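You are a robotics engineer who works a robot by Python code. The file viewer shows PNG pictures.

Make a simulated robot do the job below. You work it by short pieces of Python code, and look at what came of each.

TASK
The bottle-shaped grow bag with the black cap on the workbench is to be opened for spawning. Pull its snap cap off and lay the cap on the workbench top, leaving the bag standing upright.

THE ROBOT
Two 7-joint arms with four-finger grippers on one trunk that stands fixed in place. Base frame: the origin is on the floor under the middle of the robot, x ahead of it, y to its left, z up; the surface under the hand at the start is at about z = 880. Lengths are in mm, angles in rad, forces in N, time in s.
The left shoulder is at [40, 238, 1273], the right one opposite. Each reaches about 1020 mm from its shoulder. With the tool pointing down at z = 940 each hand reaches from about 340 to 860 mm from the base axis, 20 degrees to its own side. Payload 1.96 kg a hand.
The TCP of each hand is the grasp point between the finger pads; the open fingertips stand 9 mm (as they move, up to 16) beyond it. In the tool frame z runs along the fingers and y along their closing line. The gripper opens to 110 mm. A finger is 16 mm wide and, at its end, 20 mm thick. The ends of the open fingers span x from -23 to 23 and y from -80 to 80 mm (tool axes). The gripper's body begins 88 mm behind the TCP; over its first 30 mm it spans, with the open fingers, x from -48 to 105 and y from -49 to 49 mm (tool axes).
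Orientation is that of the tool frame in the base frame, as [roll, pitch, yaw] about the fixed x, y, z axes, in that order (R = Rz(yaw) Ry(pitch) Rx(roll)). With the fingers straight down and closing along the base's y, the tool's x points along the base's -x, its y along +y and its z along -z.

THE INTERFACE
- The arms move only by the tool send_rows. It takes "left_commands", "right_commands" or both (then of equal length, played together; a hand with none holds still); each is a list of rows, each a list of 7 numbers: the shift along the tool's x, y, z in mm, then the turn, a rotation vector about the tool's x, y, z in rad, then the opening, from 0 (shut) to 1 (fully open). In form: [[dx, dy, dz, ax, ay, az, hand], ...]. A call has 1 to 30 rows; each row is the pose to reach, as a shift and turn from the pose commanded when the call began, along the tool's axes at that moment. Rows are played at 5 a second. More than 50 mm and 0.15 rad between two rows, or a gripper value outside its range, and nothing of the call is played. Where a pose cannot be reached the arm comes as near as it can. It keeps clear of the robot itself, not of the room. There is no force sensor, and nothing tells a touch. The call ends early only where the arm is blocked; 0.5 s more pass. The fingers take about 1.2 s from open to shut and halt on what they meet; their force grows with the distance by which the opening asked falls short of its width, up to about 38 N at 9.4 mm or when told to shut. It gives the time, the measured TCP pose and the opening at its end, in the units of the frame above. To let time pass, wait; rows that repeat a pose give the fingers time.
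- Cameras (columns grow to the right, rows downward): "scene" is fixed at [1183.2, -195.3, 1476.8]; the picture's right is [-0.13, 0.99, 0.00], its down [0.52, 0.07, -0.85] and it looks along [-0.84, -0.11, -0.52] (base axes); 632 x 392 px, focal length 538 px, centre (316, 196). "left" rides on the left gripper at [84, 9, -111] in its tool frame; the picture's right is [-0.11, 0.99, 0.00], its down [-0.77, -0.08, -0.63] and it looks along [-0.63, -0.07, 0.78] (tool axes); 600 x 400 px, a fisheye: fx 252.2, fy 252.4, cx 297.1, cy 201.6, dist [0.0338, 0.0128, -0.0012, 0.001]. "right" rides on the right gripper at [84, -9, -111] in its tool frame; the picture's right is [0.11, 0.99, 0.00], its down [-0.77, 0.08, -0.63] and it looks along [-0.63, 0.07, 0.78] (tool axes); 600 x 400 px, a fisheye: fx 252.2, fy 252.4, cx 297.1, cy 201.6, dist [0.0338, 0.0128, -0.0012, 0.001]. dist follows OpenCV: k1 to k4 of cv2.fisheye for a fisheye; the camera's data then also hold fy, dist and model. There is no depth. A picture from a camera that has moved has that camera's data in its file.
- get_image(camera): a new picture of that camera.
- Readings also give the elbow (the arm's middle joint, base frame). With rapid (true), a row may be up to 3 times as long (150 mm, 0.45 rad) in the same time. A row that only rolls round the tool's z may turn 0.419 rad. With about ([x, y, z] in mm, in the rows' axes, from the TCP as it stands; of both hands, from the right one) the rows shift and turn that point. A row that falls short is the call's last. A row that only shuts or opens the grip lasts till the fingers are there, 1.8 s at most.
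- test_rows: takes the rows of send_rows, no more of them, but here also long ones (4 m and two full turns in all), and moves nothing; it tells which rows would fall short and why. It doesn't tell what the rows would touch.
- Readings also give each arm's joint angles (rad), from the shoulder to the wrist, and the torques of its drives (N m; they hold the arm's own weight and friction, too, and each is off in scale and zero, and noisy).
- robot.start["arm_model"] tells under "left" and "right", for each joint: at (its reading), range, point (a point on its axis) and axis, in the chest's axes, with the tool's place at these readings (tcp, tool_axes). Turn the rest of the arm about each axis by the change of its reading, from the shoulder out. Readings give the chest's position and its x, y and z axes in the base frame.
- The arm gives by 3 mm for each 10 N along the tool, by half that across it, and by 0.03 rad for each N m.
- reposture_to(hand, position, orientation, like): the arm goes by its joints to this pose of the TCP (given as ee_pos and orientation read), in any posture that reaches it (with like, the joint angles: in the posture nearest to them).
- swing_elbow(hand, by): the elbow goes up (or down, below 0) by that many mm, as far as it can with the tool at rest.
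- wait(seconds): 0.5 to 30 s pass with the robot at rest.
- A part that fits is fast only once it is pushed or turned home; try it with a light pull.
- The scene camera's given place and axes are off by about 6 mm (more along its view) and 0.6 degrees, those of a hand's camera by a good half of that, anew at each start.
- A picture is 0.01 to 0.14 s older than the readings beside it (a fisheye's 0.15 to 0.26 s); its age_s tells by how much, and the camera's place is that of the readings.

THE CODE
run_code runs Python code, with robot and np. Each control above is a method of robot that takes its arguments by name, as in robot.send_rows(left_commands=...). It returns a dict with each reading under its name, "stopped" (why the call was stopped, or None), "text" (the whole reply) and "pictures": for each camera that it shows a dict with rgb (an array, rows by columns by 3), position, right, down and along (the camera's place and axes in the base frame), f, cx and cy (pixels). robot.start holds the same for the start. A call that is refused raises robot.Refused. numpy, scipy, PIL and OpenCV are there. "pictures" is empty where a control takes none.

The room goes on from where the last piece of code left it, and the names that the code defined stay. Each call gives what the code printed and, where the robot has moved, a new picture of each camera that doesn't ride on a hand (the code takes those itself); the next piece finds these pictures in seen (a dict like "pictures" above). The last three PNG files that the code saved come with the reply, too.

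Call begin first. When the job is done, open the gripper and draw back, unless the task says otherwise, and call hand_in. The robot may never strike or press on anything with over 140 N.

Request:
begin()

```text
The code runs in /workdir/runs/start0.
time_s: 0.0
left_ee_pos: [364.7, -29.9, 1248.0]
left_orientation: [-3.14, 0.001, 2.604]
left_opening: 110.0
left_joint angles: [2.011, 0.232, -1.442, 2.066, -1.693, 1.897, -2.428]
left_joint torques: [15.95, 3.11, 14.09, -7.59, 0.18, 0.21, 0.08]
left_elbow: [433.6, 306.8, 1464.2]
right_ee_pos: [460.4, -523.8, 1240.6]
right_orientation: [3.141, -0.001, 2.602]
right_opening: 109.9
right_joint angles: [1.831, -0.187, 1.356, 1.805, 0.483, 2.192, 1.234]
right_joint torques: [23.48, -1.53, -12.82, -2.98, 0.18, 0.04, -0.03]
right_elbow: [462.4, -188.4, 1392.5]
chest position: [-1.4, -0.5, 1274.4]
chest axes: [[1.0, 0.0, 0.0], [0.0, 1.0, 0.0], [0.0, 0.0, 1.0]]
at 0 s; pictures: scene
```

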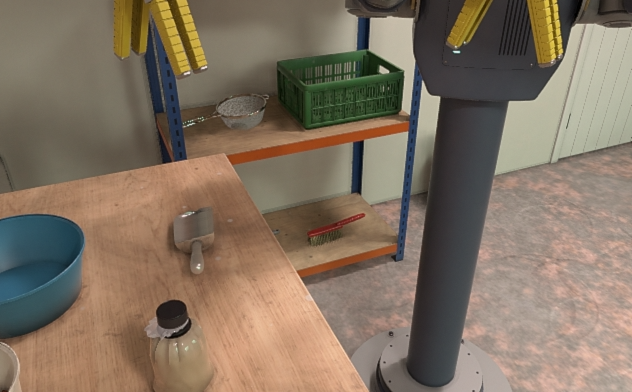

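```python
from PIL import Image
import cv2
print({k:(v if k not in('pictures',) else list(v)) for k,v in robot.start.items()})
def save(p,name,s=2):
    im=Image.fromarray(p['rgb']); im=im.resize((im.width*s,im.height*s),Image.LANCZOS); im.save(name)
for c in ['left','right','scene']:
    r=robot.get_image(camera=c); p=r['pictures'][c]
    print({k:v for k,v in p.items() if k!='rgb'})
    save(p,c+'.png')
```

```text
{'stopped': None, 'text': 'time_s: 0.0\nleft_ee_pos: [364.7, -29.9, 1248.0]\nleft_orientation: [-3.14, 0.001, 2.604]\nleft_opening: 110.0\nleft_joint angles: [2.011, 0.232, -1.442, 2.066, -1.693, 1.897, -2.428]\nleft_joint torques: [15.95, 3.11, 14.09, -7.59, 0.18, 0.21, 0.08]\nleft_elbow: [433.6, 306.8, 1464.2]\nright_ee_pos: [460.4, -523.8, 1240.6]\nright_orientation: [3.141, -0.001, 2.602]\nright_opening: 109.9\nright_joint angles: [1.831, -0.187, 1.356, 1.805, 0.483, 2.192, 1.234]\nright_joint torques: [23.48, -1.53, -12.82, -2.98, 0.18, 0.04, -0.03]\nright_elbow: [462.4, -188.4, 1392.5]\nchest position: [-1.4, -0.5, 1274.4]\nchest axes: [[1.0, 0.0, 0.0], [0.0, 1.0, 0.0], [0.0, 0.0, 1.0]]', 'time_s': 0.0, 'left_ee_pos': [364.7, -29.9, 1248.0], 'left_orientation': [-3.14, 0.001, 2.604], 'left_opening': 110.0, 'left_joint angles': [2.011, 0.232, -1.442, 2.066, -1.693, 1.897, -2.428], 'left_joint torques': [15.95, 3.11, 14.09, -7.59, 0.18, 0.21, 0.08], 'left_elbow': [433.6, 306.8, 1464.2], 'right_ee_pos': [460.4, -523.8, 1240.6], 'right_orientation': [3.141, -0.001, 2.602], 'right_opening': 109.9, 'right_joint angles': [1.831, -0.187, 1.356, 1.805, 0.483, 2.192, 1.234], 'right_joint torques': [23.48, -1.53, -12.82, -2.98, 0.18, 0.04, -0.03], 'right_elbow': [462.4, -188.4, 1392.5], 'chest position': [-1.4, -0.5, 1274.4], 'chest axes': [[1.0, 0.0, 0.0], [0.0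, 1.0, 0.0], [0.0, 0.0, 1.0]], 'pictures': ['scene', 'right', 'left'], 'arm_model': {'left': {'at': [2.01114, 0.23213, -1.44094, 2.06664, -1.69367, 1.897, -2.42705], 'range': [[-1.15192, 2.96706], [-0.40143, 2.56563], [-2.56563, 2.56563], [0.03491, 2.51327], [-2.86234, 2.86234], [-2.86234, 2.86234], [-3.00197, 3.00197]], 'point': [[40.0, 161.1, 0.0], [40.0, 238.3, 0.0], [156.9, 268.8, 55.1], [434.6, 308.2, 190.7], [431.1, 194.4, 205.2], [364.4, -29.4, 203.1], [364.3, -29.5, 148.1]], 'axis': [[0.0, -1.0, 0.0], [-0.4263, 0.0, 0.9046], [-0.8803, -0.23, -0.4149], [0.4497, -0.126, -0.8843], [0.2859, 0.9582, 0.0089], [0.8225, 0.272, 0.4996], [0.0004, 0.001, 1.0]], 'slides': [False, False, False, False, False, False, False], 'tcp': [364.3, -29.7, -24.8], 'tool_axes': [[-0.859, 0.5119, -0.0001], [0.5119, 0.859, -0.0011], [-0.0004, -0.001, -1.0]]}, 'right': {'at': [1.83172, -0.18745, 1.35664, 1.8045, 0.48346, 2.19231, 1.23377], 'range': [[-1.15192, 2.96706], [-0.40143, 2.56563], [-2.56563, 2.56563], [0.03491, 2.51327], [-2.86234, 2.86234], [-2.86234, 2.86234], [-3.00197, 3.00197]], 'point': [[40.0, -161.1, 0.0], [40.0, -238.3, 0.0], [166.0, -213.6, 33.6], [464.1, -187.6, 120.5], [484.3, -296.4, 151.1], [460.5, -524.6, 194.7], [460.5, -524.6, 139.7]], 'axis': [[0.0, -1.0, 0.0], [0.2579, 0.0, -0.9662], [0.9492, 0.1864, 0.2534], [0.2903, -0.2089, -0.9339], [-0.1021, -0.9771, 0.1868], [0.5545, -0.6654, -0.4998], [0.0002, -0.0004, -1.0]], 'slides': [False, False, False, False, False, False, False], 'tcp': [460.5, -524.7, -33.1], 'tool_axes': [[-0.8582, 0.5133, -0.0004], [0.5133, 0.8582, -0.0002], [0.0002, -0.0004, -1.0]]}}}
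{'position': array([ 297.3,   21. , 1357.7]), 'right': array([ 0.6005,  0.7996, -0.0009]), 'down': array([ 0.6216, -0.4661,  0.6296]), 'along': array([ 0.503 , -0.3787, -0.777 ]), 'f': 252.2, 'cx': 297.1, 'cy': 201.6, 'fy': 252.4, 'dist': array([ 0.0338,  0.0128, -0.0012,  0.001 ]), 'model': 'fisheye', 'age_s': 0.172}
{'position': array([ 383.1, -489.8, 1352.2]), 'right': array([ 4.206e-01,  9.072e-01, -4.000e-04]), 'down': array([ 0.7053, -0.3268,  0.6292]), 'along': array([ 0.5707, -0.265 , -0.7773]), 'f': 252.2, 'cx': 297.1, 'cy': 201.6, 'fy': 252.4, 'dist': array([ 0.0338,  0.0128, -0.0012,  0.001 ]), 'model': 'fisheye', 'age_s': 0.191}
{'position': array([1183.2, -195.3, 1476.8]), 'right': array([-0.1309,  0.9914,  0.    ]), 'down': array([ 0.5195,  0.0686, -0.8517]), 'along': array([-0.8444, -0.1115, -0.524 ]), 'f': 538.5, 'cx': 316.0, 'cy': 196.0, 'age_s': 0.081}
at 0 s; pictures: left.png, right.png, scene.png
```

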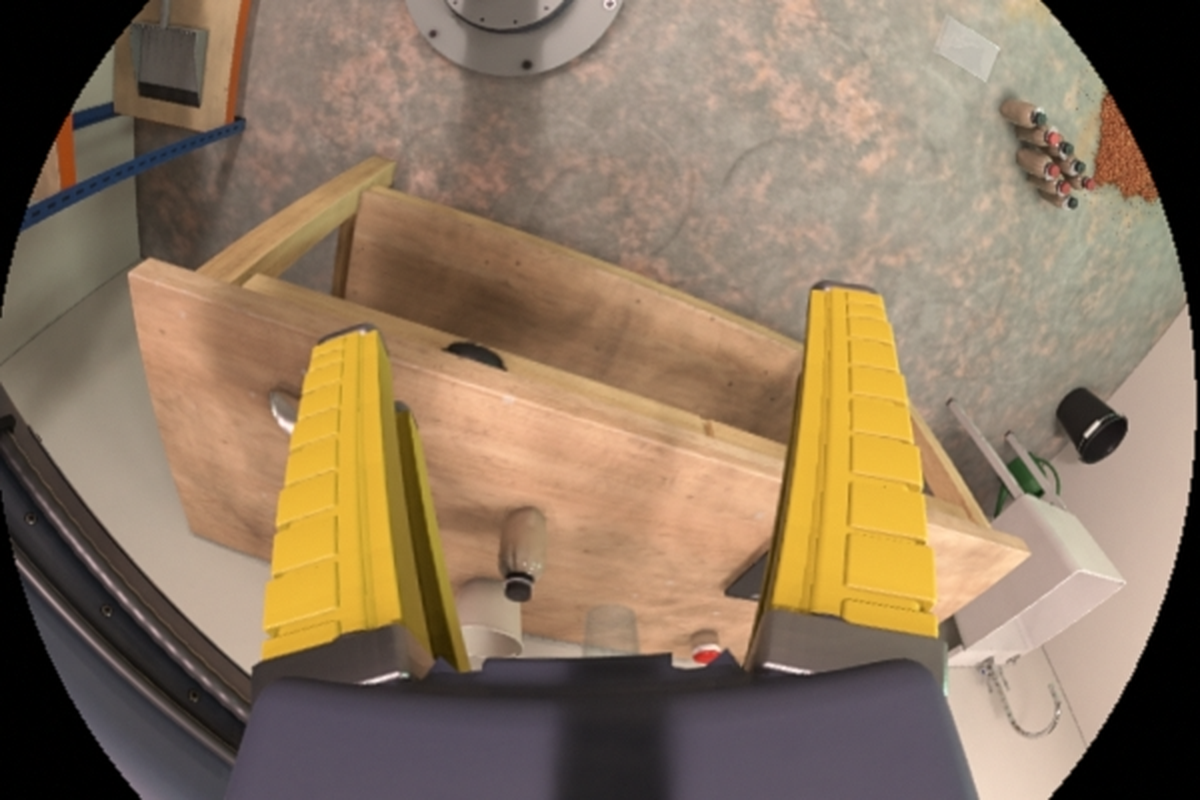

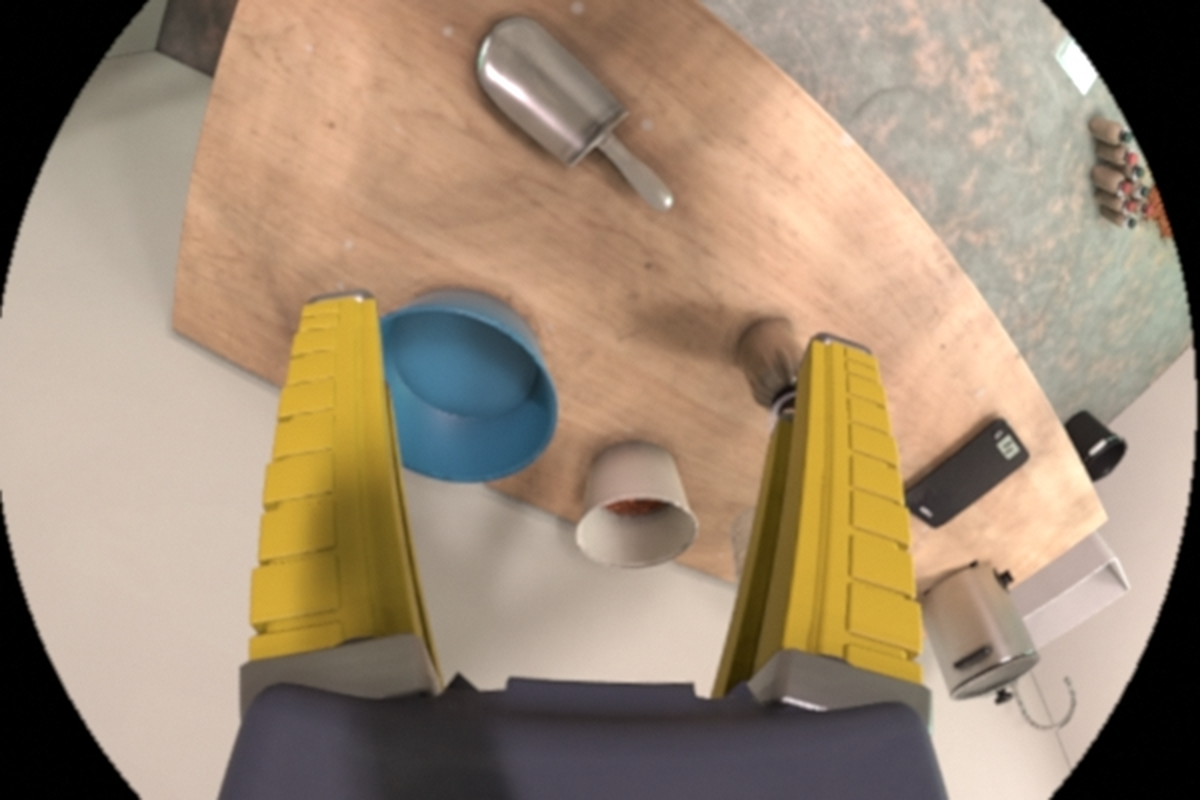

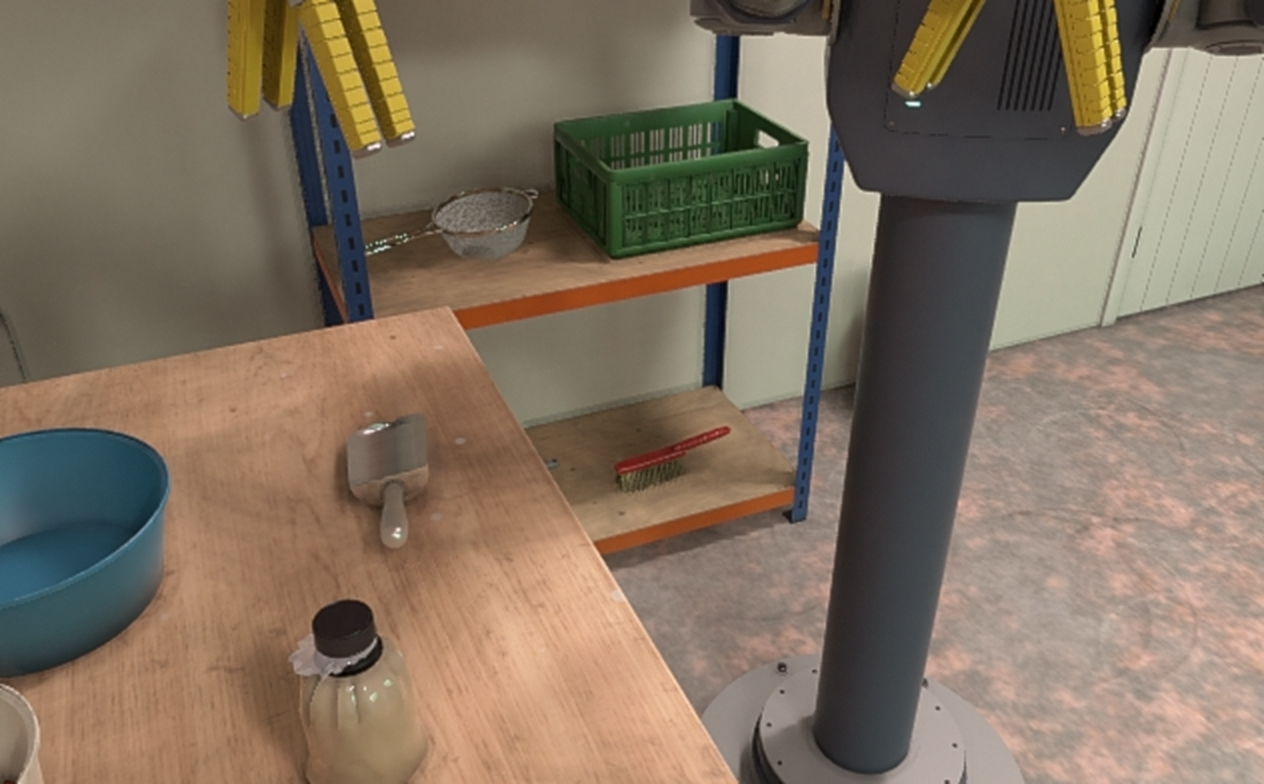

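```python
from scipy.spatial.transform import Rotation as Rot
np.set_printoptions(precision=3,suppress=True)
def ray(p,u,v):
    if p.get('model')=='fisheye':
        K=np.array([[p['f'],0,p['cx']],[0,p['fy'],p['cy']],[0,0,1.]])
        xd=(u-p['cx'])/p['f']; yd=(v-p['cy'])/p['fy']; td=np.hypot(xd,yd); t=td; k=p['dist']
        for i in range(20):
            t=td/(1+k[0]*t**2+k[1]*t**4+k[2]*t**6+k[3]*t**8)
        d=np.array([np.sin(t)*xd/max(td,1e-9),np.sin(t)*yd/max(td,1e-9),np.cos(t)])
    else:
        d=np.array([(u-p['cx'])/p['f'],(v-p['cy'])/p['f'],1.])
    w=d[0]*np.array(p['right'])+d[1]*np.array(p['down'])+d[2]*np.array(p['along'])
    return np.array(p['position'],float),w/np.linalg.norm(w)
def proj(p,X):
    d=np.array(X,float)-p['position']; x,y,z=d@p['right'],d@p['down'],d@p['along']
    if p.get('model')=='fisheye':
        r=np.hypot(x,y); t=np.arctan2(r,z); k=p['dist']; td=t*(1+k[0]*t**2+k[1]*t**4+k[2]*t**6+k[3]*t**8)
        return np.array([p['cx']+p['f']*td*x/r,p['cy']+p['fy']*td*y/r])
    return np.array([p['cx']+p['f']*x/z,p['cy']+p['f']*y/z])
def onz(p,u,v,z):
    o,d=ray(p,u,v); return o+d*(z-o[2])/d[2]
def tri(rs):
    A=np.zeros((3,3));b=np.zeros(3)
    for o,d in rs:
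        M=np.eye(3)-np.outer(d,d);A+=M;b+=M@o
    X=np.linalg.solve(A,b)
    return X,[np.linalg.norm(np.cross(X-o,d)) for o,d in rs]
def pic(c):
    return robot.get_image(camera=c)['pictures'][c]
P0={c:pic(c) for c in ['left','right','scene']}
L,R_,S=P0['left'],P0['right'],P0['scene']
print('cap',tri([ray(S,171.5,311),ray(L,258.5,295)]))
print('scoop end',tri([ray(S,197,269),ray(R_,332.5,101)]))
print('corner',tri([ray(S,225,153.5),ray(L,73,130)]))
for n,(u,v) in dict(base=(262,268),red=(353,320),clear=(305,315),phone=(367,293),e1=(200,177),e2=(385,226),corner=(514,275)).items(): print(n,onz(L,u,v,880))
for n,(u,v) in dict(base=(386,178),bowl=(232,175),cup=(316,240),phone=(485,236),c=(88,165),c2=(553,260)).items(): print(n,onz(R_,u,v,880))
def crop(p,name,u0,v0,u1,v1,s=6):
    im=Image.fromarray(p['rgb']).crop((u0,v0,u1,v1)); im.resize((im.width*s,im.height*s),Image.BICUBIC).save(name)
crop(S,'a.png',120,280,240,392,8)
crop(L,'b.png',210,230,400,345,6)
```

```text
cap (array([ 722.743, -433.217, 1009.338]), [np.float64(2.2682275605584232), np.float64(2.2682275605583953)])
scoop end (array([ 524.218, -483.372,  910.564]), [np.float64(3.6106782809726474), np.float64(3.6106782809724947)])
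corner (array([  71.294, -553.456,  874.55 ]), [np.float64(15.667872347961069), np.float64(15.667872347961065)])
base [ 757.999 -466.349  880.   ]
red [1308.262 -422.953  880.   ]
clear [1120.858 -556.226  880.   ]
phone [1120.605 -267.304  880.   ]
e1 [ 409.047 -350.544  880.   ]
e2 [821.43  -69.687 880.   ]
corner [1573.642  337.745  880.   ]
base [ 752.67  -433.567  880.   ]
bowl [ 597.351 -752.135  880.   ]
cup [ 876.08 -660.83  880.  ]
phone [1129.294 -141.311  880.   ]
c [  382.09  -1103.282   880.   ]
c2 [1595.73   338.038  880.   ]
at 0 s; pictures: a.png, b.png
```

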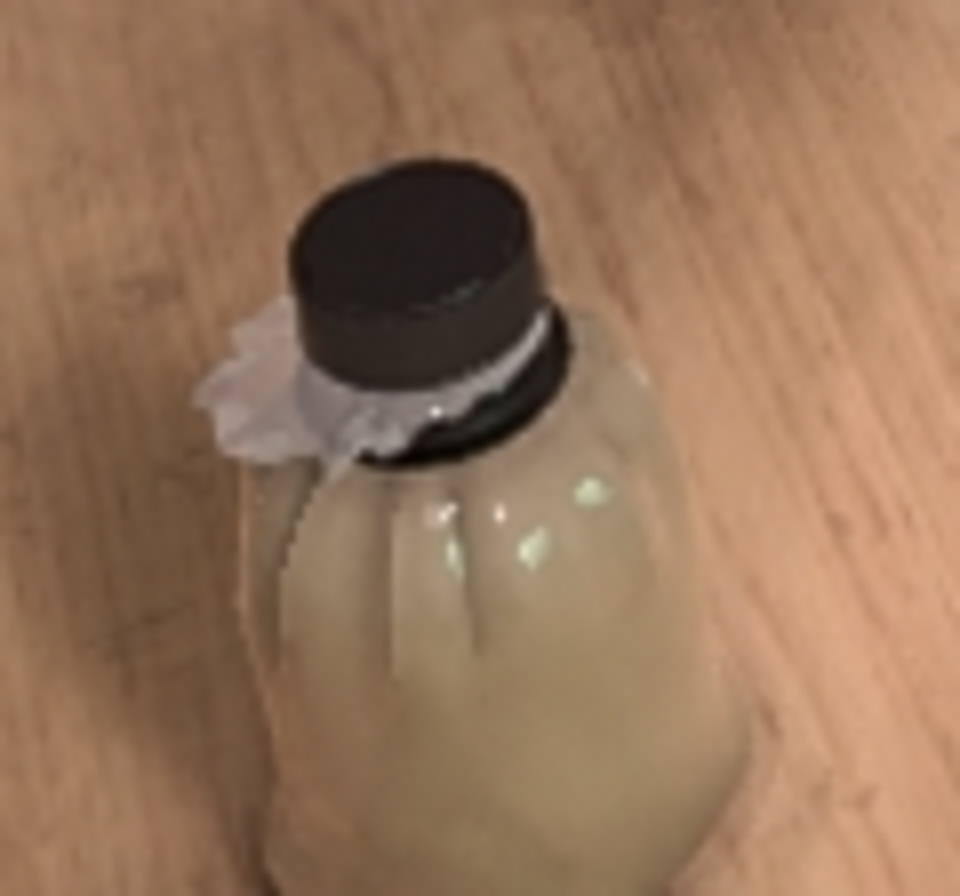

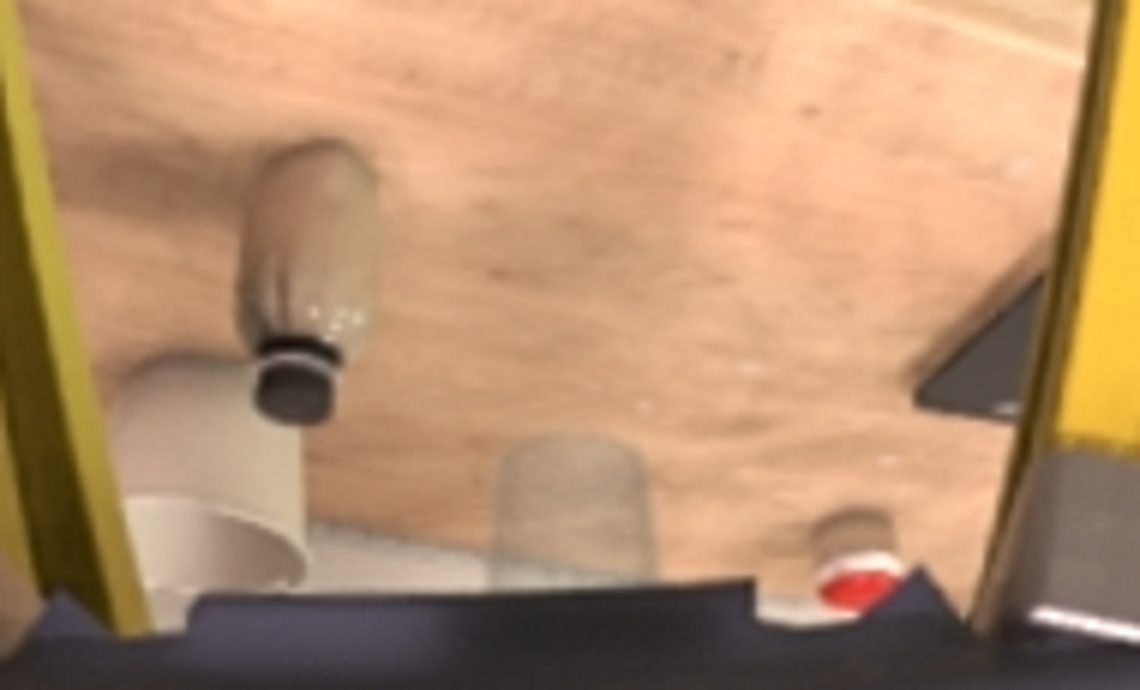

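```python
state={}
def upd(r):
    for k in r:
        if k.startswith('left_') or k.startswith('right_') or k=='time_s': state[k]=r[k]
    return r
upd(robot.start)
def pose(h):
    return np.array(state[h+'_ee_pos'],float),Rot.from_euler('xyz',state[h+'_orientation']).as_matrix()
grip={'left':1.0,'right':1.0}
def Rdown(az):  # fingers down, camera looks toward azimuth az (deg)
    return Rot.from_euler('xyz',[np.pi,0,np.pi+np.radians(az)]).as_matrix()
def Rside(az,tilt): # fingers toward azimuth az, tilted down by tilt deg, camera up
    a,t=np.radians(az),np.radians(tilt)
    z=np.array([np.cos(a)*np.cos(t),np.sin(a)*np.cos(t),-np.sin(t)])
    x=np.array([np.cos(a)*np.sin(t),np.sin(a)*np.sin(t),np.cos(t)])
    return np.column_stack([x,np.cross(z,x),z])
print(Rdown(0),Rside(0,90),Rside(0,0))
def mkrows(h,p,R=None,g=None,step=30,astep=0.1,n=None):
    p0,R0=pose(h)
    if R is None: R=R0
    if g is None: g=grip[h]
    d=R0.T@(np.array(p,float)-p0); w=Rot.from_matrix(R0.T@R).as_rotvec()
    if n is None: n=int(max(1,np.ceil(np.linalg.norm(d)/step),np.ceil(np.linalg.norm(w)/astep)))
    return [[*(d*i/n),*(w*i/n),g] for i in range(1,n+1)]
def show(r,h=None):
    for hh in ([h] if h else ['left','right']):
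        print(hh,'t',r['time_s'],r[hh+'_ee_pos'],r[hh+'_orientation'],'open',r[hh+'_opening'],'elbow',r[hh+'_elbow'],'\n   q',r[hh+'_joint angles'],'tau',r[hh+'_joint torques'])
    if r['stopped']: print('STOPPED',r['stopped'])
def move(h,p,R=None,g=None,step=30,astep=0.1):
    rows=mkrows(h,p,R,g,step,astep)
    assert len(rows)<=30,len(rows)
    r=upd(robot.send_rows(**{h+'_commands':[[float(x) for x in q] for q in rows]}))
    if g is not None: grip[h]=g
    show(r,h); return r
def test(h,p,R=None,n=None):
    rows=mkrows(h,p,R,None,60,0.2,n)
    r=robot.test_rows(**{h+'_commands':[[float(x) for x in q] for q in rows]})
    print(r['text'])
test('right',[590,-430,1130],Rdown(-10))
```

```text
[[-1.  0.  0.]
 [ 0.  1.  0.]
 [ 0.  0. -1.]] [[ 1.  0.  0.]
 [ 0. -1.  0.]
 [ 0.  0. -1.]] [[ 0.  0.  1.]
 [ 0. -1.  0.]
 [ 1.  0. -0.]]
every row is in reach
at 0 s; pictures: scene
```

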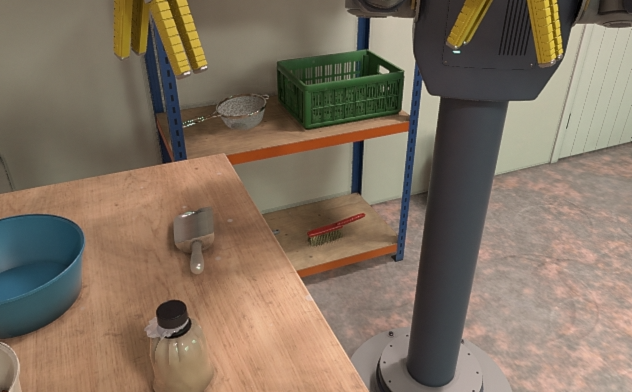

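```python
r=move('right',[600,-430,1120],Rdown(-10))
P1=pic('right'); save(P1,'right.png')
u,v=proj(P1,[722,-433,970]).astype(int); print(u,v)
crop(P1,'a.png',u-70,v-70,u+70,v+70,7)
```

```text
right t 2.9 [599.1, -430.0, 1120.7] [-3.139, 0.001, 2.97] open 109.4 elbow [435.6, -145.8, 1456.4] 
   q [2.044, -0.274, 2.087, 1.616, 0.693, 1.431, 1.77] tau [25.98, -0.99, -11.23, -5.26, 0.25, -0.04, -0.07]
300 198
at 3 s; pictures: scene, right.png, a.png
```

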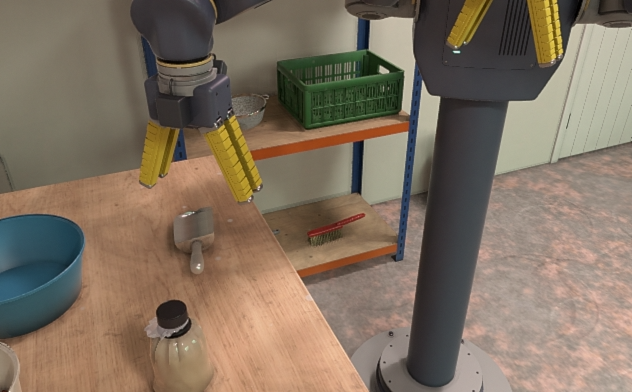

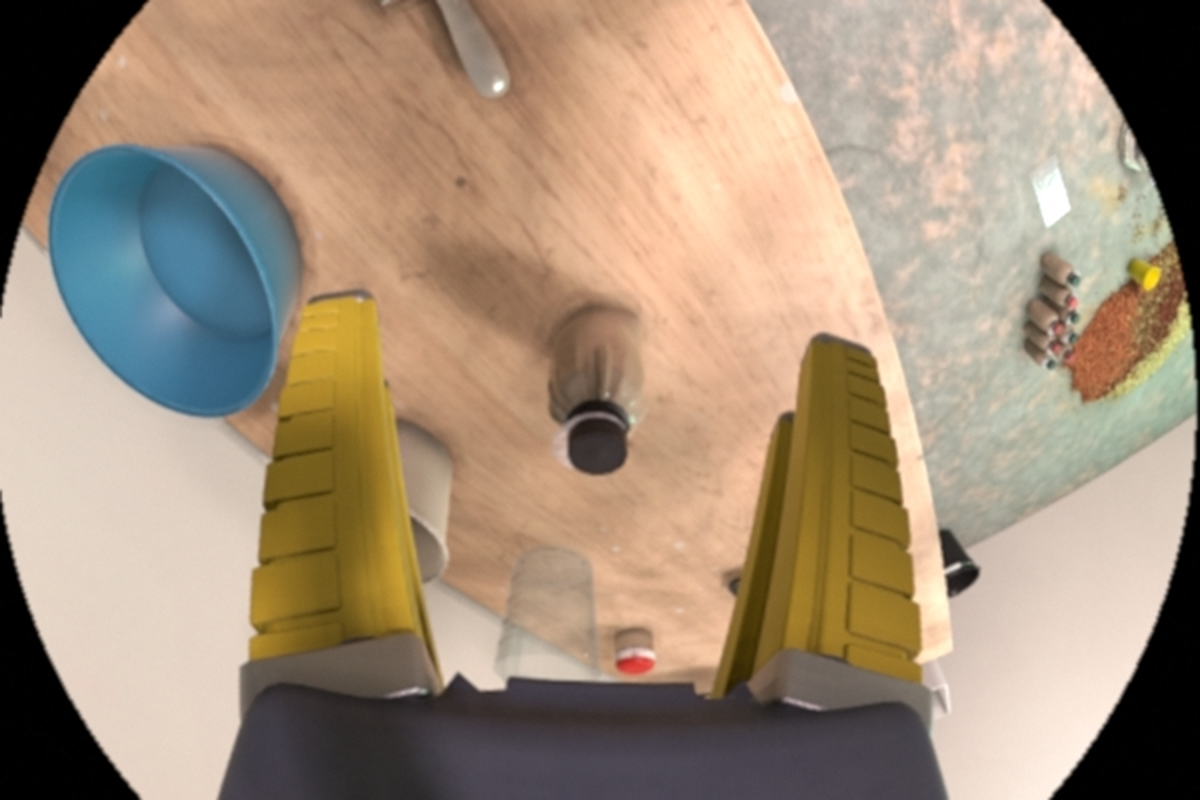

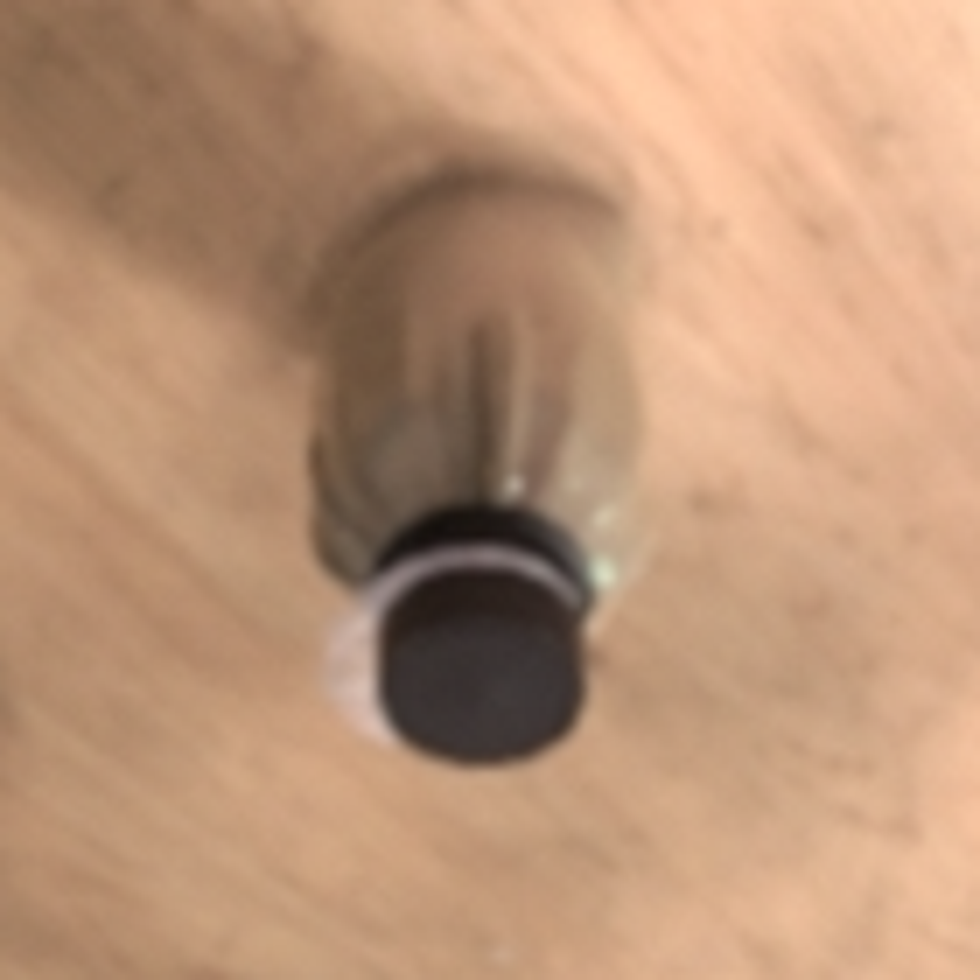

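```python
print('cap',tri([ray(S,171.5,309.8),ray(L,259.3,295.5),ray(P1,298.9,225.4)]))
print('cap',tri([ray(S,171.5,309.8),ray(P1,298.9,225.4)]))
print('cap',tri([ray(L,259.3,295.5),ray(P1,298.9,225.4)]))
print('knot',tri([ray(R_,324.5,133),ray(P1,230.5,91)]))
print('white',tri([ray(R_,423,70),ray(P1,394,46.5),ray(S,309,297.5),ray(L,255,200)]))
print('scoopend',tri([ray(R_,332.5,101),ray(P1,247,43),ray(S,197,269)]))
for n,(u,v) in dict(base=(298,152.5),bl=(275,172),br=(320,160),red=(317,315),clear=(276,275),cup=(205,212),e1=(375,0),e2=(440,150),e3=(474,300),bowl=(147,120)).items(): print(n,onz(P1,u,v,880))
```

```text
cap (array([ 725.926, -433.399, 1012.892]), [np.float64(2.6089521894100267), np.float64(5.051801725100578), np.float64(4.139812329586448)])
cap (array([ 725.869, -434.422, 1016.603]), [np.float64(1.6803048212556397), np.float64(1.6803048212556686)])
cap (array([ 733.901, -436.906, 1005.401]), [np.float64(2.717708826641605), np.float64(2.7177088266414766)])
knot (array([ 595.633, -526.427,  870.761]), [np.float64(0.13432615476394377), np.float64(0.134326154763808)])
white (array([ 539.39 , -294.061,  880.086]), [np.float64(3.7491439290432913), np.float64(1.804022654982218), np.float64(4.193230634073602), np.float64(3.0572669240901553)])
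scoopend (array([ 525.894, -483.735,  911.296]), [np.float64(3.097095567631608), np.float64(2.6116450960938122), np.float64(4.583084910220831)])
base [ 701.238 -435.021  880.   ]
bl [ 735.019 -475.39   880.   ]
br [ 716.986 -400.568  880.   ]
red [1264.433 -410.379  880.   ]
clear [1028.488 -509.74   880.   ]
cup [ 814.761 -623.851  880.   ]
e1 [ 479.58  -323.256  880.   ]
e2 [ 703.278 -191.841  880.   ]
e3 [1309.98   177.847  880.   ]
bowl [ 616.436 -672.257  880.   ]
at 3 s; pictures: none, as the robot has not moved
```

```python
for back in (0,30,50,80):
    t=np.array([728,-434,935.])-back*np.array([np.cos(np.radians(-44)),np.sin(np.radians(-44)),0])
    print(back,t); test('left',t,Rside(-44,18))
r=move('right',[700,-430,1070],Rdown(-10))
P2=pic('right'); save(P2,'right.png')
u,v=proj(P2,[728,-434,1000]).astype(int); print(u,v)
crop(P2,'a.png',u-70,v-70,u+70,v+70,7)
```

```text
0 [ 728. -434.  935.]
left hand would fall short: row 2, 3, 4, 5, 6, 7, 8, 9, 10, 11, 12, 13, 14, 15 (row 2: the arm would meet the other arm; short by 36.0 mm and 0.175 rad; no clear posture reaches the last pose from here)
30 [ 706.42 -413.16  935.  ]
left hand would fall short: row 2, 3, 4, 5, 6, 7, 8, 9, 10, 11, 12, 13, 14, 15 (row 2: the arm would meet the other arm; short by 31.0 mm and 0.157 rad; no clear posture reaches the last pose from here)
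50 [ 692.033 -399.267  935.   ]
left hand would fall short: row 2, 3, 4, 5, 6, 7, 8, 9, 10, 11, 12, 13, 14, 15 (row 2: the arm would meet the other arm; short by 27.0 mm and 0.14 rad; another posture of the arm reaches the last pose)
80 [ 670.453 -378.427  935.   ]
left hand would fall short: row 2, 3, 4, 5, 6, 7, 8, 9, 10, 11, 12, 13, 14, 15 (row 2: the arm would meet the other arm; short by 19.0 mm and 0.105 rad; another posture of the arm reaches the last pose)
right t 4.2 [701.6, -430.8, 1069.4] [-3.14, -0.001, 2.968] open 109.9 elbow [466.2, -194.0, 1380.0] 
   q [1.859, -0.168, 2.08, 1.192, 0.677, 1.513, 1.993] tau [28.65, -1.37, -9.72, -5.49, 0.18, 0.07, -0.06]
294 169
at 4 s; pictures: scene, right.png, a.png
```

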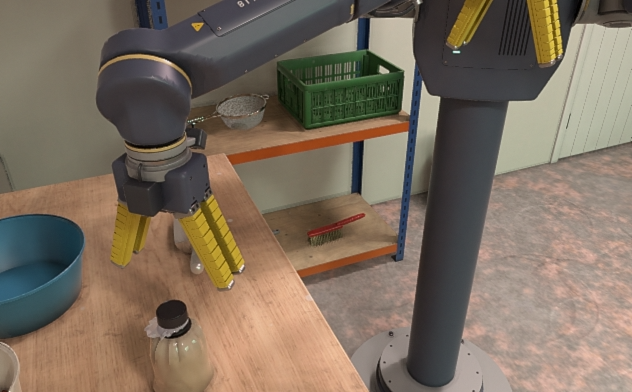

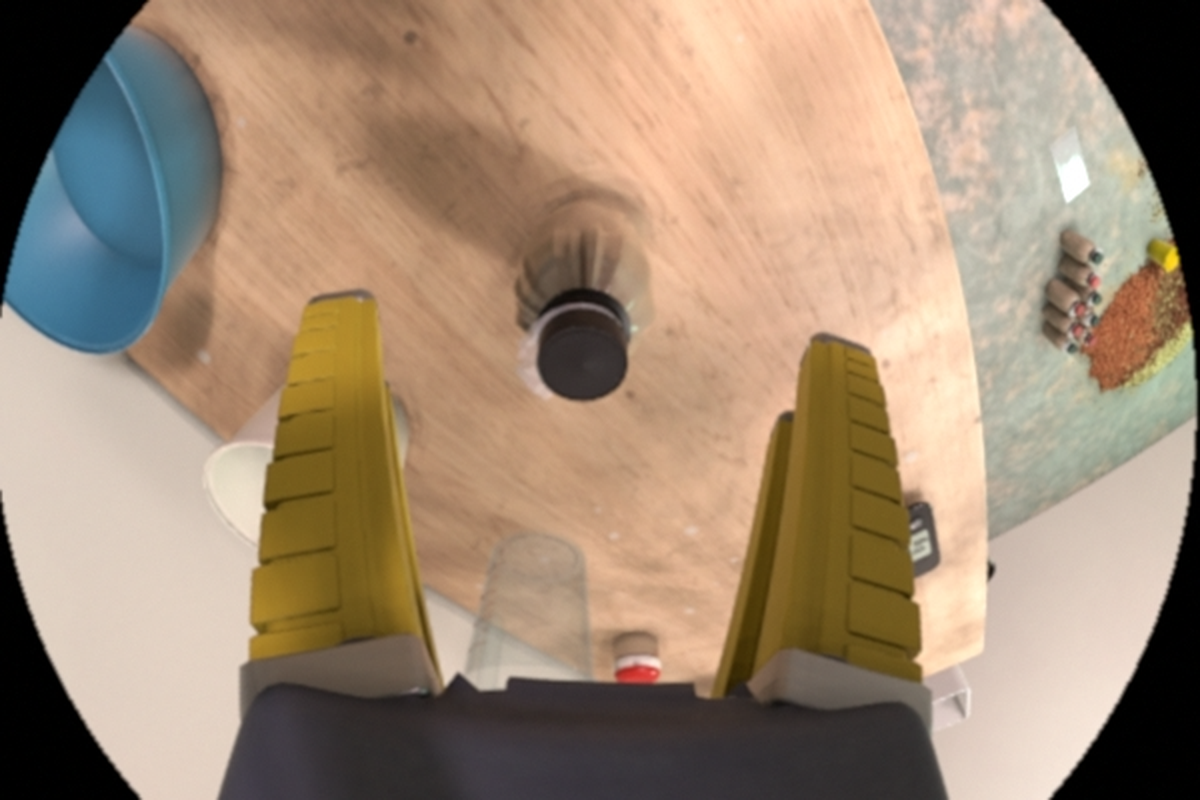

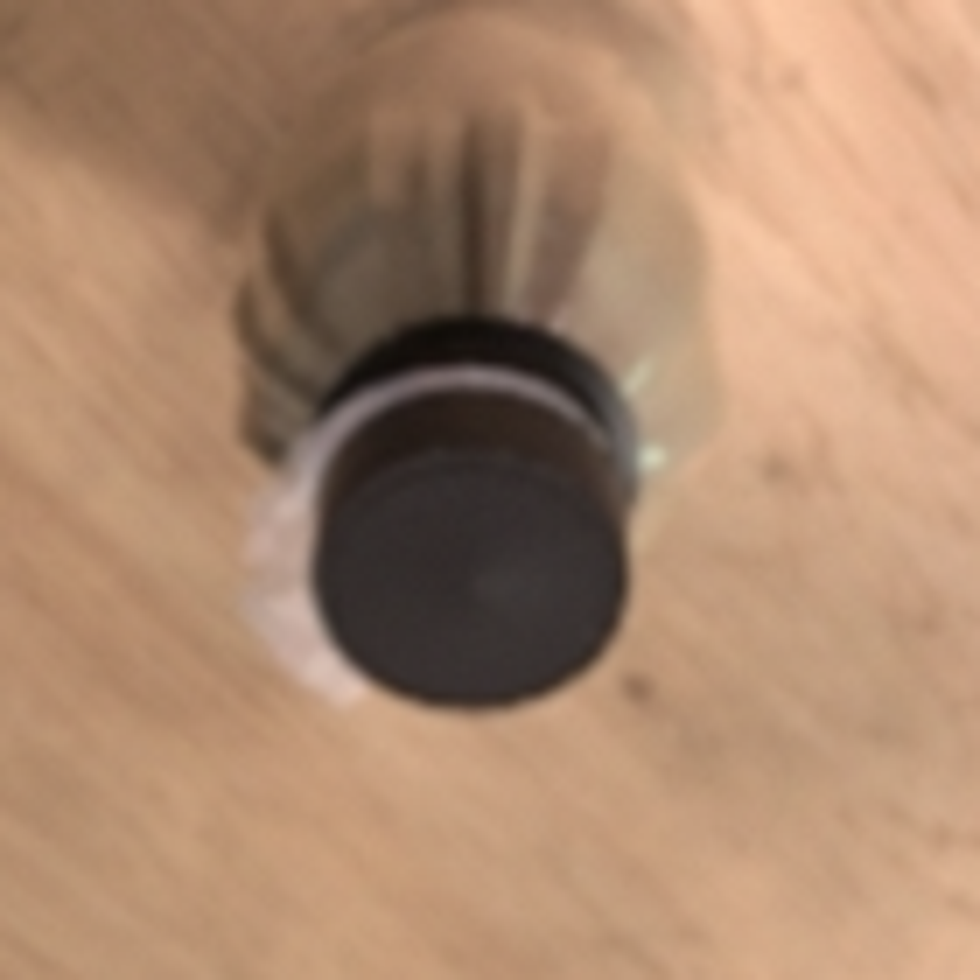

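```python
r=move('right',[728,-434,1080],Rdown(60),astep=0.12)
P3=pic('right')
u,v=proj(P3,[728,-434,1000]).astype(int); print(u,v)
crop(P3,'a.png',u-70,v-70,u+70,v+70,7)
r=move('right',[728,-434,1080],Rdown(136),astep=0.12)
P4=pic('right'); save(P4,'right.png')
u,v=proj(P4,[728,-434,1000]).astype(int); print(u,v)
crop(P4,'b.png',u-70,v-70,u+70,v+70,7)
```

```text
right t 6.8 [727.1, -434.7, 1079.3] [-3.141, 0.002, -2.094] open 110.0 elbow [467.6, -227.5, 1397.9] 
   q [1.895, -0.089, 2.204, 1.052, 0.532, 1.489, 0.904] tau [29.82, -1.16, -7.95, -6.76, 0.28, -0.07, 0.01]
294 135
right t 9.6 [728.5, -432.4, 1080.0] [-3.141, 0.002, -0.769] open 109.9 elbow [466.6, -225.5, 1392.6] 
   q [1.888, -0.091, 2.192, 1.042, 0.536, 1.504, -0.426] tau [30.01, -1.75, -8.4, -7.05, 0.15, 0.0, 0.02]
296 131
at 10 s; pictures: scene, a.png, right.png, b.png
```

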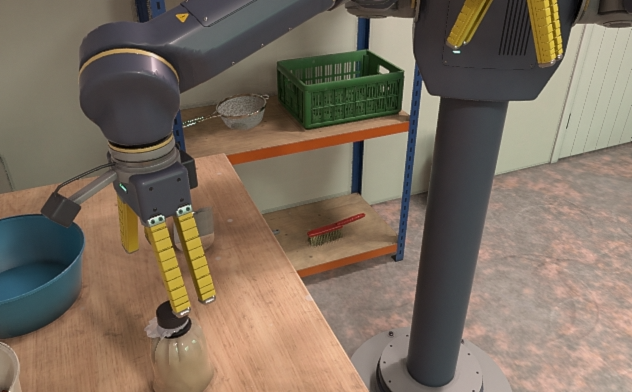

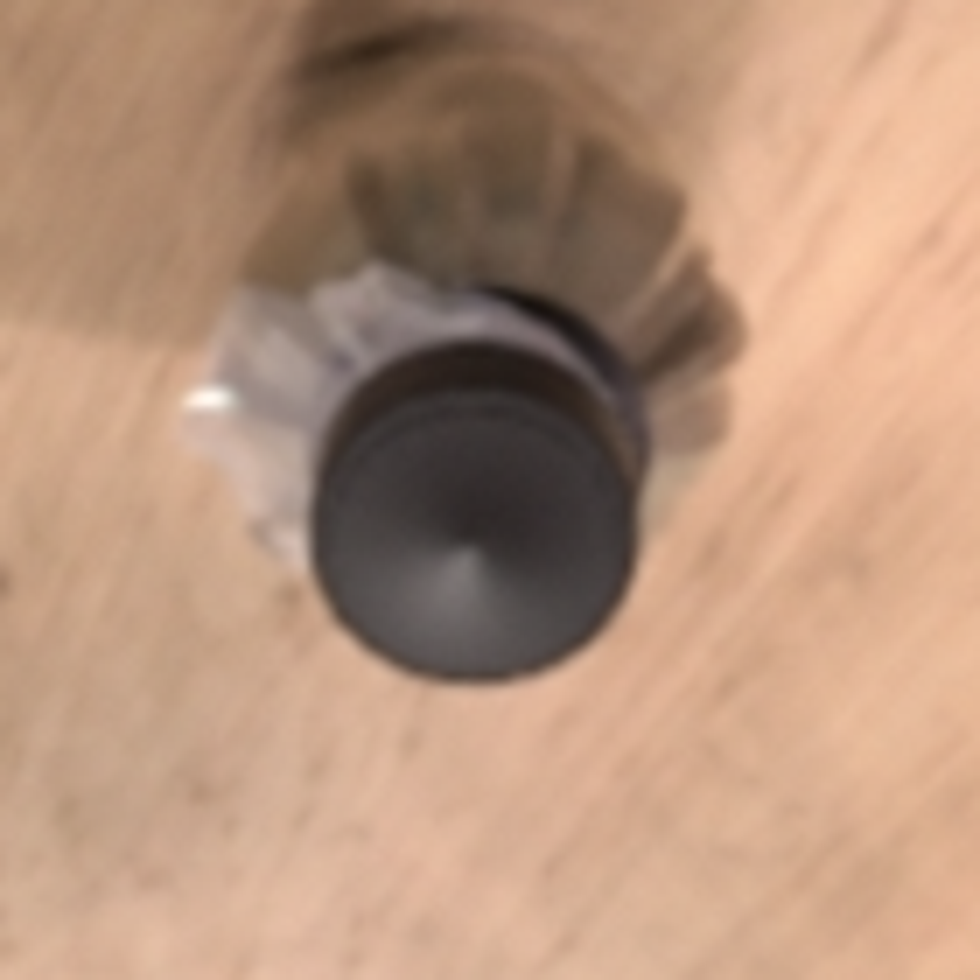

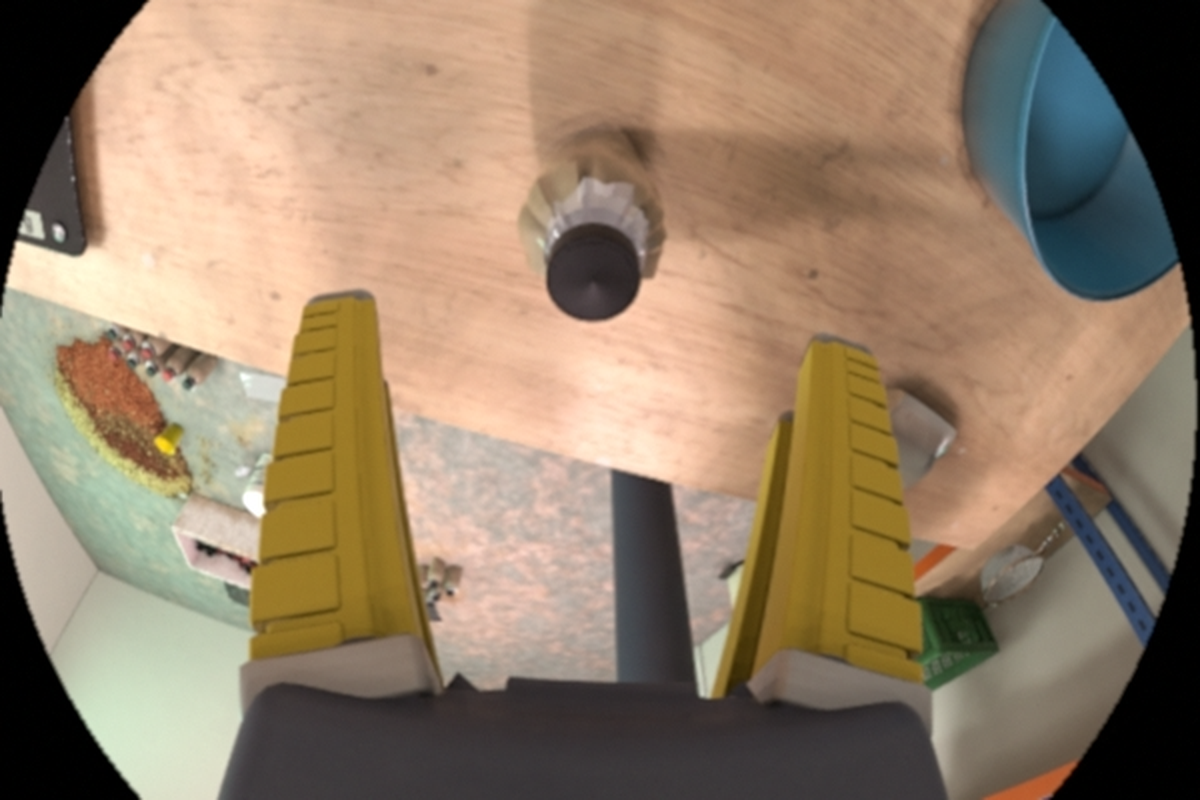

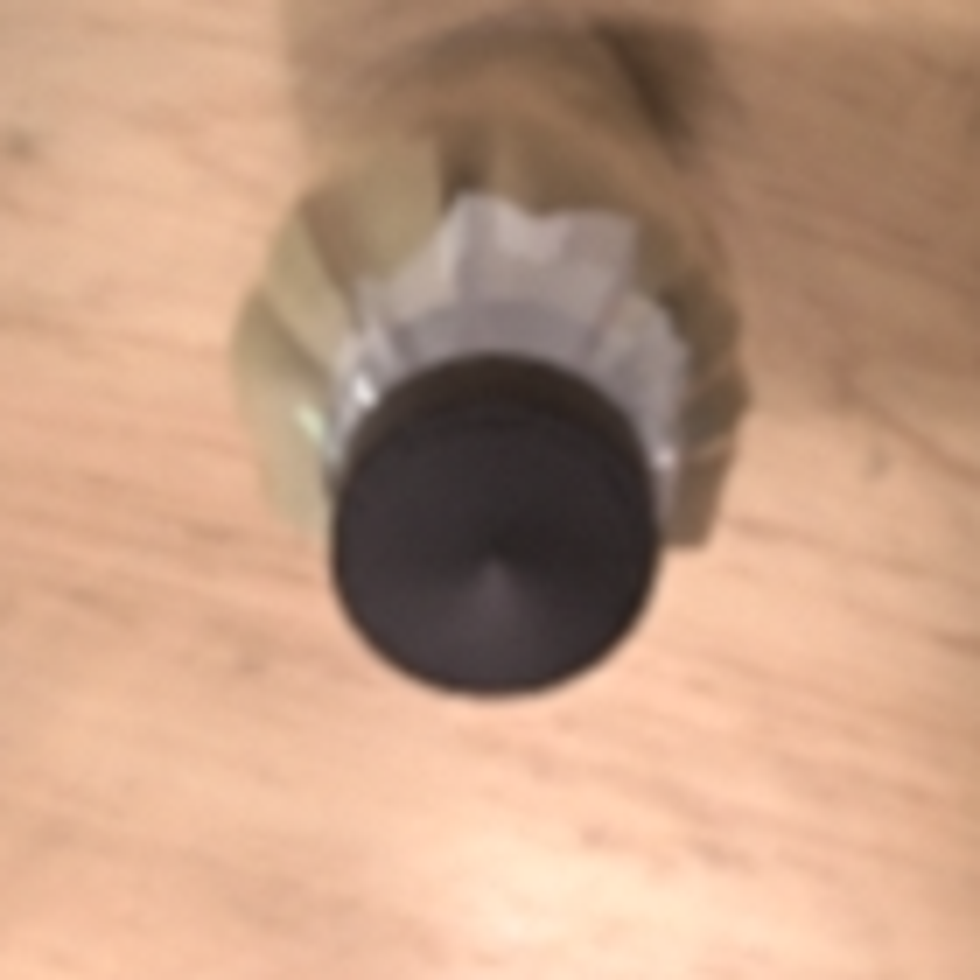

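```python
capobs=[(P1,298.4,224.9),(P2,290.6,181.6),(P3,291.2,142.4),(P4,296.1,140.5)]
print(tri([ray(*o) for o in capobs]))
from scipy.optimize import least_squares
def corr(p,x):
    q=dict(p); M=np.column_stack([p['right'],p['down'],p['along']])
    q['position']=p['position']+M@x[:3]; M2=M@Rot.from_rotvec(x[3:6]).as_matrix()
    q['right'],q['down'],q['along']=M2.T; return q
def ortho(p,x0,x1,y0,y1,z,res=1.0):
    xs=np.arange(x0,x1,res); ys=np.arange(y0,y1,res); X,Y=np.meshgrid(xs,ys)
    d=np.stack([X,Y,np.full_like(X,z)],-1)-p['position']; x,y,zz=d@p['right'],d@p['down'],d@p['along']
    if p.get('model')=='fisheye':
        r=np.hypot(x,y); t=np.arctan2(r,zz); k=p['dist']; td=t*(1+k[0]*t**2+k[1]*t**4+k[2]*t**6+k[3]*t**8)
        u=p['cx']+p['f']*td*x/r; v=p['cy']+p['fy']*td*y/r
    else: u=p['cx']+p['f']*x/zz; v=p['cy']+p['f']*y/zz
    return cv2.remap(p['rgb'],u.astype('f'),v.astype('f'),cv2.INTER_CUBIC)
views=[R_,P1,P2,P3,P4]
O=[ortho(p,500,950,-650,-200,878.) for p in views+[S]]
Image.fromarray(np.vstack([np.hstack(O[:3]),np.hstack(O[3:])])).save('a.png')
```

```text
(array([ 728.036, -435.909, 1016.475]), [np.float64(1.6794351166352957), np.float64(0.9138068960903794), np.float64(1.3278921186935162), np.float64(2.2435318232584653)])
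at 10 s; pictures: a.png
```

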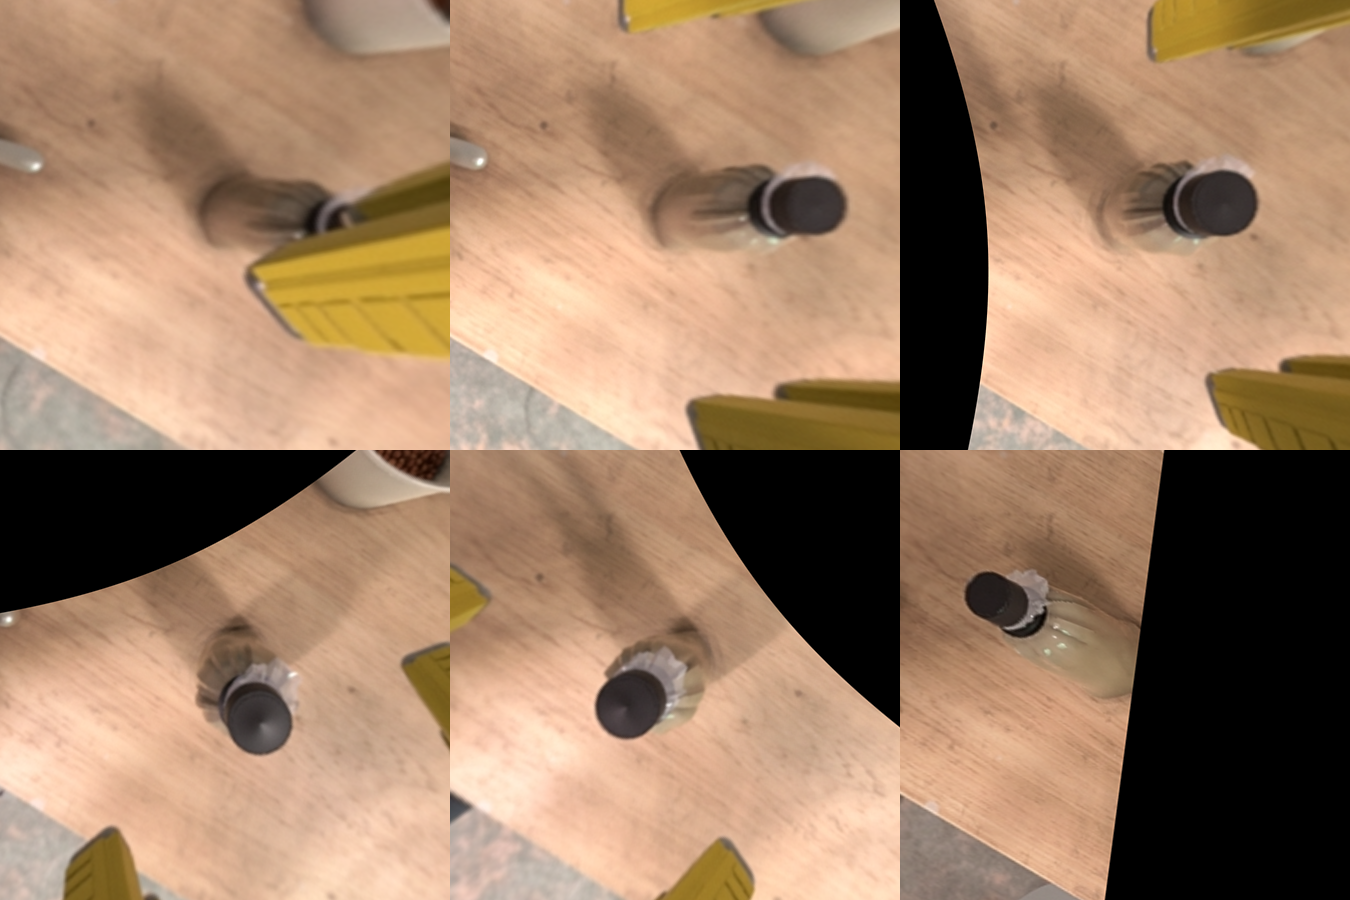

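```python
def hp(im):
    g=cv2.cvtColor(im,cv2.COLOR_RGB2GRAY).astype('f'); return cv2.GaussianBlur(g,(0,0),1.2)-cv2.GaussianBlur(g,(0,0),5)
def woodmask(im):
    f=im.astype('f')+1; r,g,b=f[...,0],f[...,1],f[...,2]
    return ((g/r>0.66)&(g/r<0.86)&(b/r>0.48)&(b/r<0.74)&(r>120))
def matches(pa,pb,box=(500,1000,-650,-150),z=878.,w=20,s=10,excl=None):
    A=ortho(pa,*box,z);B=ortho(pb,*box,z);ha,hb=hp(A),hp(B);ma,mb=woodmask(A),woodmask(B);out=[]
    for j in range(w+s,A.shape[0]-w-s,24):
        for i in range(w+s,A.shape[1]-w-s,24):
            if ma[j-w:j+w,i-w:i+w].mean()<.97 or mb[j-w-s:j+w+s,i-w-s:i+w+s].mean()<.97: continue
            if excl is not None and np.hypot(box[0]+i-excl[0],box[2]+j-excl[1])<90: continue
            c=cv2.matchTemplate(hb[j-w-s:j+w+s,i-w-s:i+w+s],ha[j-w:j+w,i-w:i+w],cv2.TM_CCOEFF_NORMED)
            y,x=np.unravel_index(c.argmax(),c.shape)
            if c.max()<.7 or min(x,y)==0 or max(x,y)==2*s: continue
            dx=.5*(c[y,x-1]-c[y,x+1])/(c[y,x-1]-2*c[y,x]+c[y,x+1]); dy=.5*(c[y-1,x]-c[y+1,x])/(c[y-1,x]-2*c[y,x]+c[y+1,x])
            X=np.array([box[0]+i,box[2]+j,z]); out.append((proj(pa,X),proj(pb,X+[x-s+dx,y-s+dy,0])))
    return out
MM={(a,b):matches(views[a],views[b],excl=(735,-436)) for a in range(5) for b in range(a+1,5)}
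print({k:len(v) for k,v in MM.items()})
def res(x):
    zt=x[6]; C=x[7:10]; pv=x[10:].reshape(5,6)
    V=[corr(corr(p,x[:6]),pv[i]) for i,p in enumerate(views)]
    r=[]
    for (a,b),ms in MM.items():
        for ua,ub in ms[::2]: r+=list((onz(V[a],*ua,zt)-onz(V[b],*ub,zt))[:2]/1.0)
    for i,(p,u,v) in enumerate(capobs): r+=list((proj(V[i+1],C)-[u,v])/0.5)
    r+=list(x[:3]/2.5)+list(x[3:6]/0.005)+list((pv[:,:3]/0.5).ravel())+list((pv[:,3:]/0.0015).ravel())
    return np.array(r)
x0=np.r_[np.zeros(6),878,728,-436,1016,np.zeros(30)]
sol=least_squares(res,x0,loss='soft_l1',x_scale=np.r_[[1]*3,[.003]*3,[1]*4,([1]*3+[.003]*3)*5])
print(sol.x[:10], np.sqrt(np.mean(sol.fun**2))); print(sol.x[3:6]*1000); print(sol.x[10:].reshape(5,6)*[1,1,1,1000,1000,1000])
XR=sol.x[:6]
```

```text
{(0, 1): 106, (0, 2): 86, (0, 3): 85, (0, 4): 71, (1, 2): 115, (1, 3): 82, (1, 4): 87, (2, 3): 79, (2, 4): 66, (3, 4): 54}
[   1.491   -1.487   -1.169    0.      -0.      -0.002  879.32   727.903
 -435.321 1013.587] 0.5453427024289852
[ 0.079 -0.268 -1.934]
[[ 0.319  0.035  0.047 -2.146  2.959 -1.157]
 [-0.271 -0.224 -0.211  2.102  0.312 -1.684]
 [-0.238  0.183 -0.633  3.461  1.567 -1.594]
 [ 0.054  0.48   0.749 -2.221 -2.711  8.913]
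 [ 0.195 -0.666  0.082 -0.125 -4.923 10.897]]
at 10 s; pictures: none, as the robot has not moved
```

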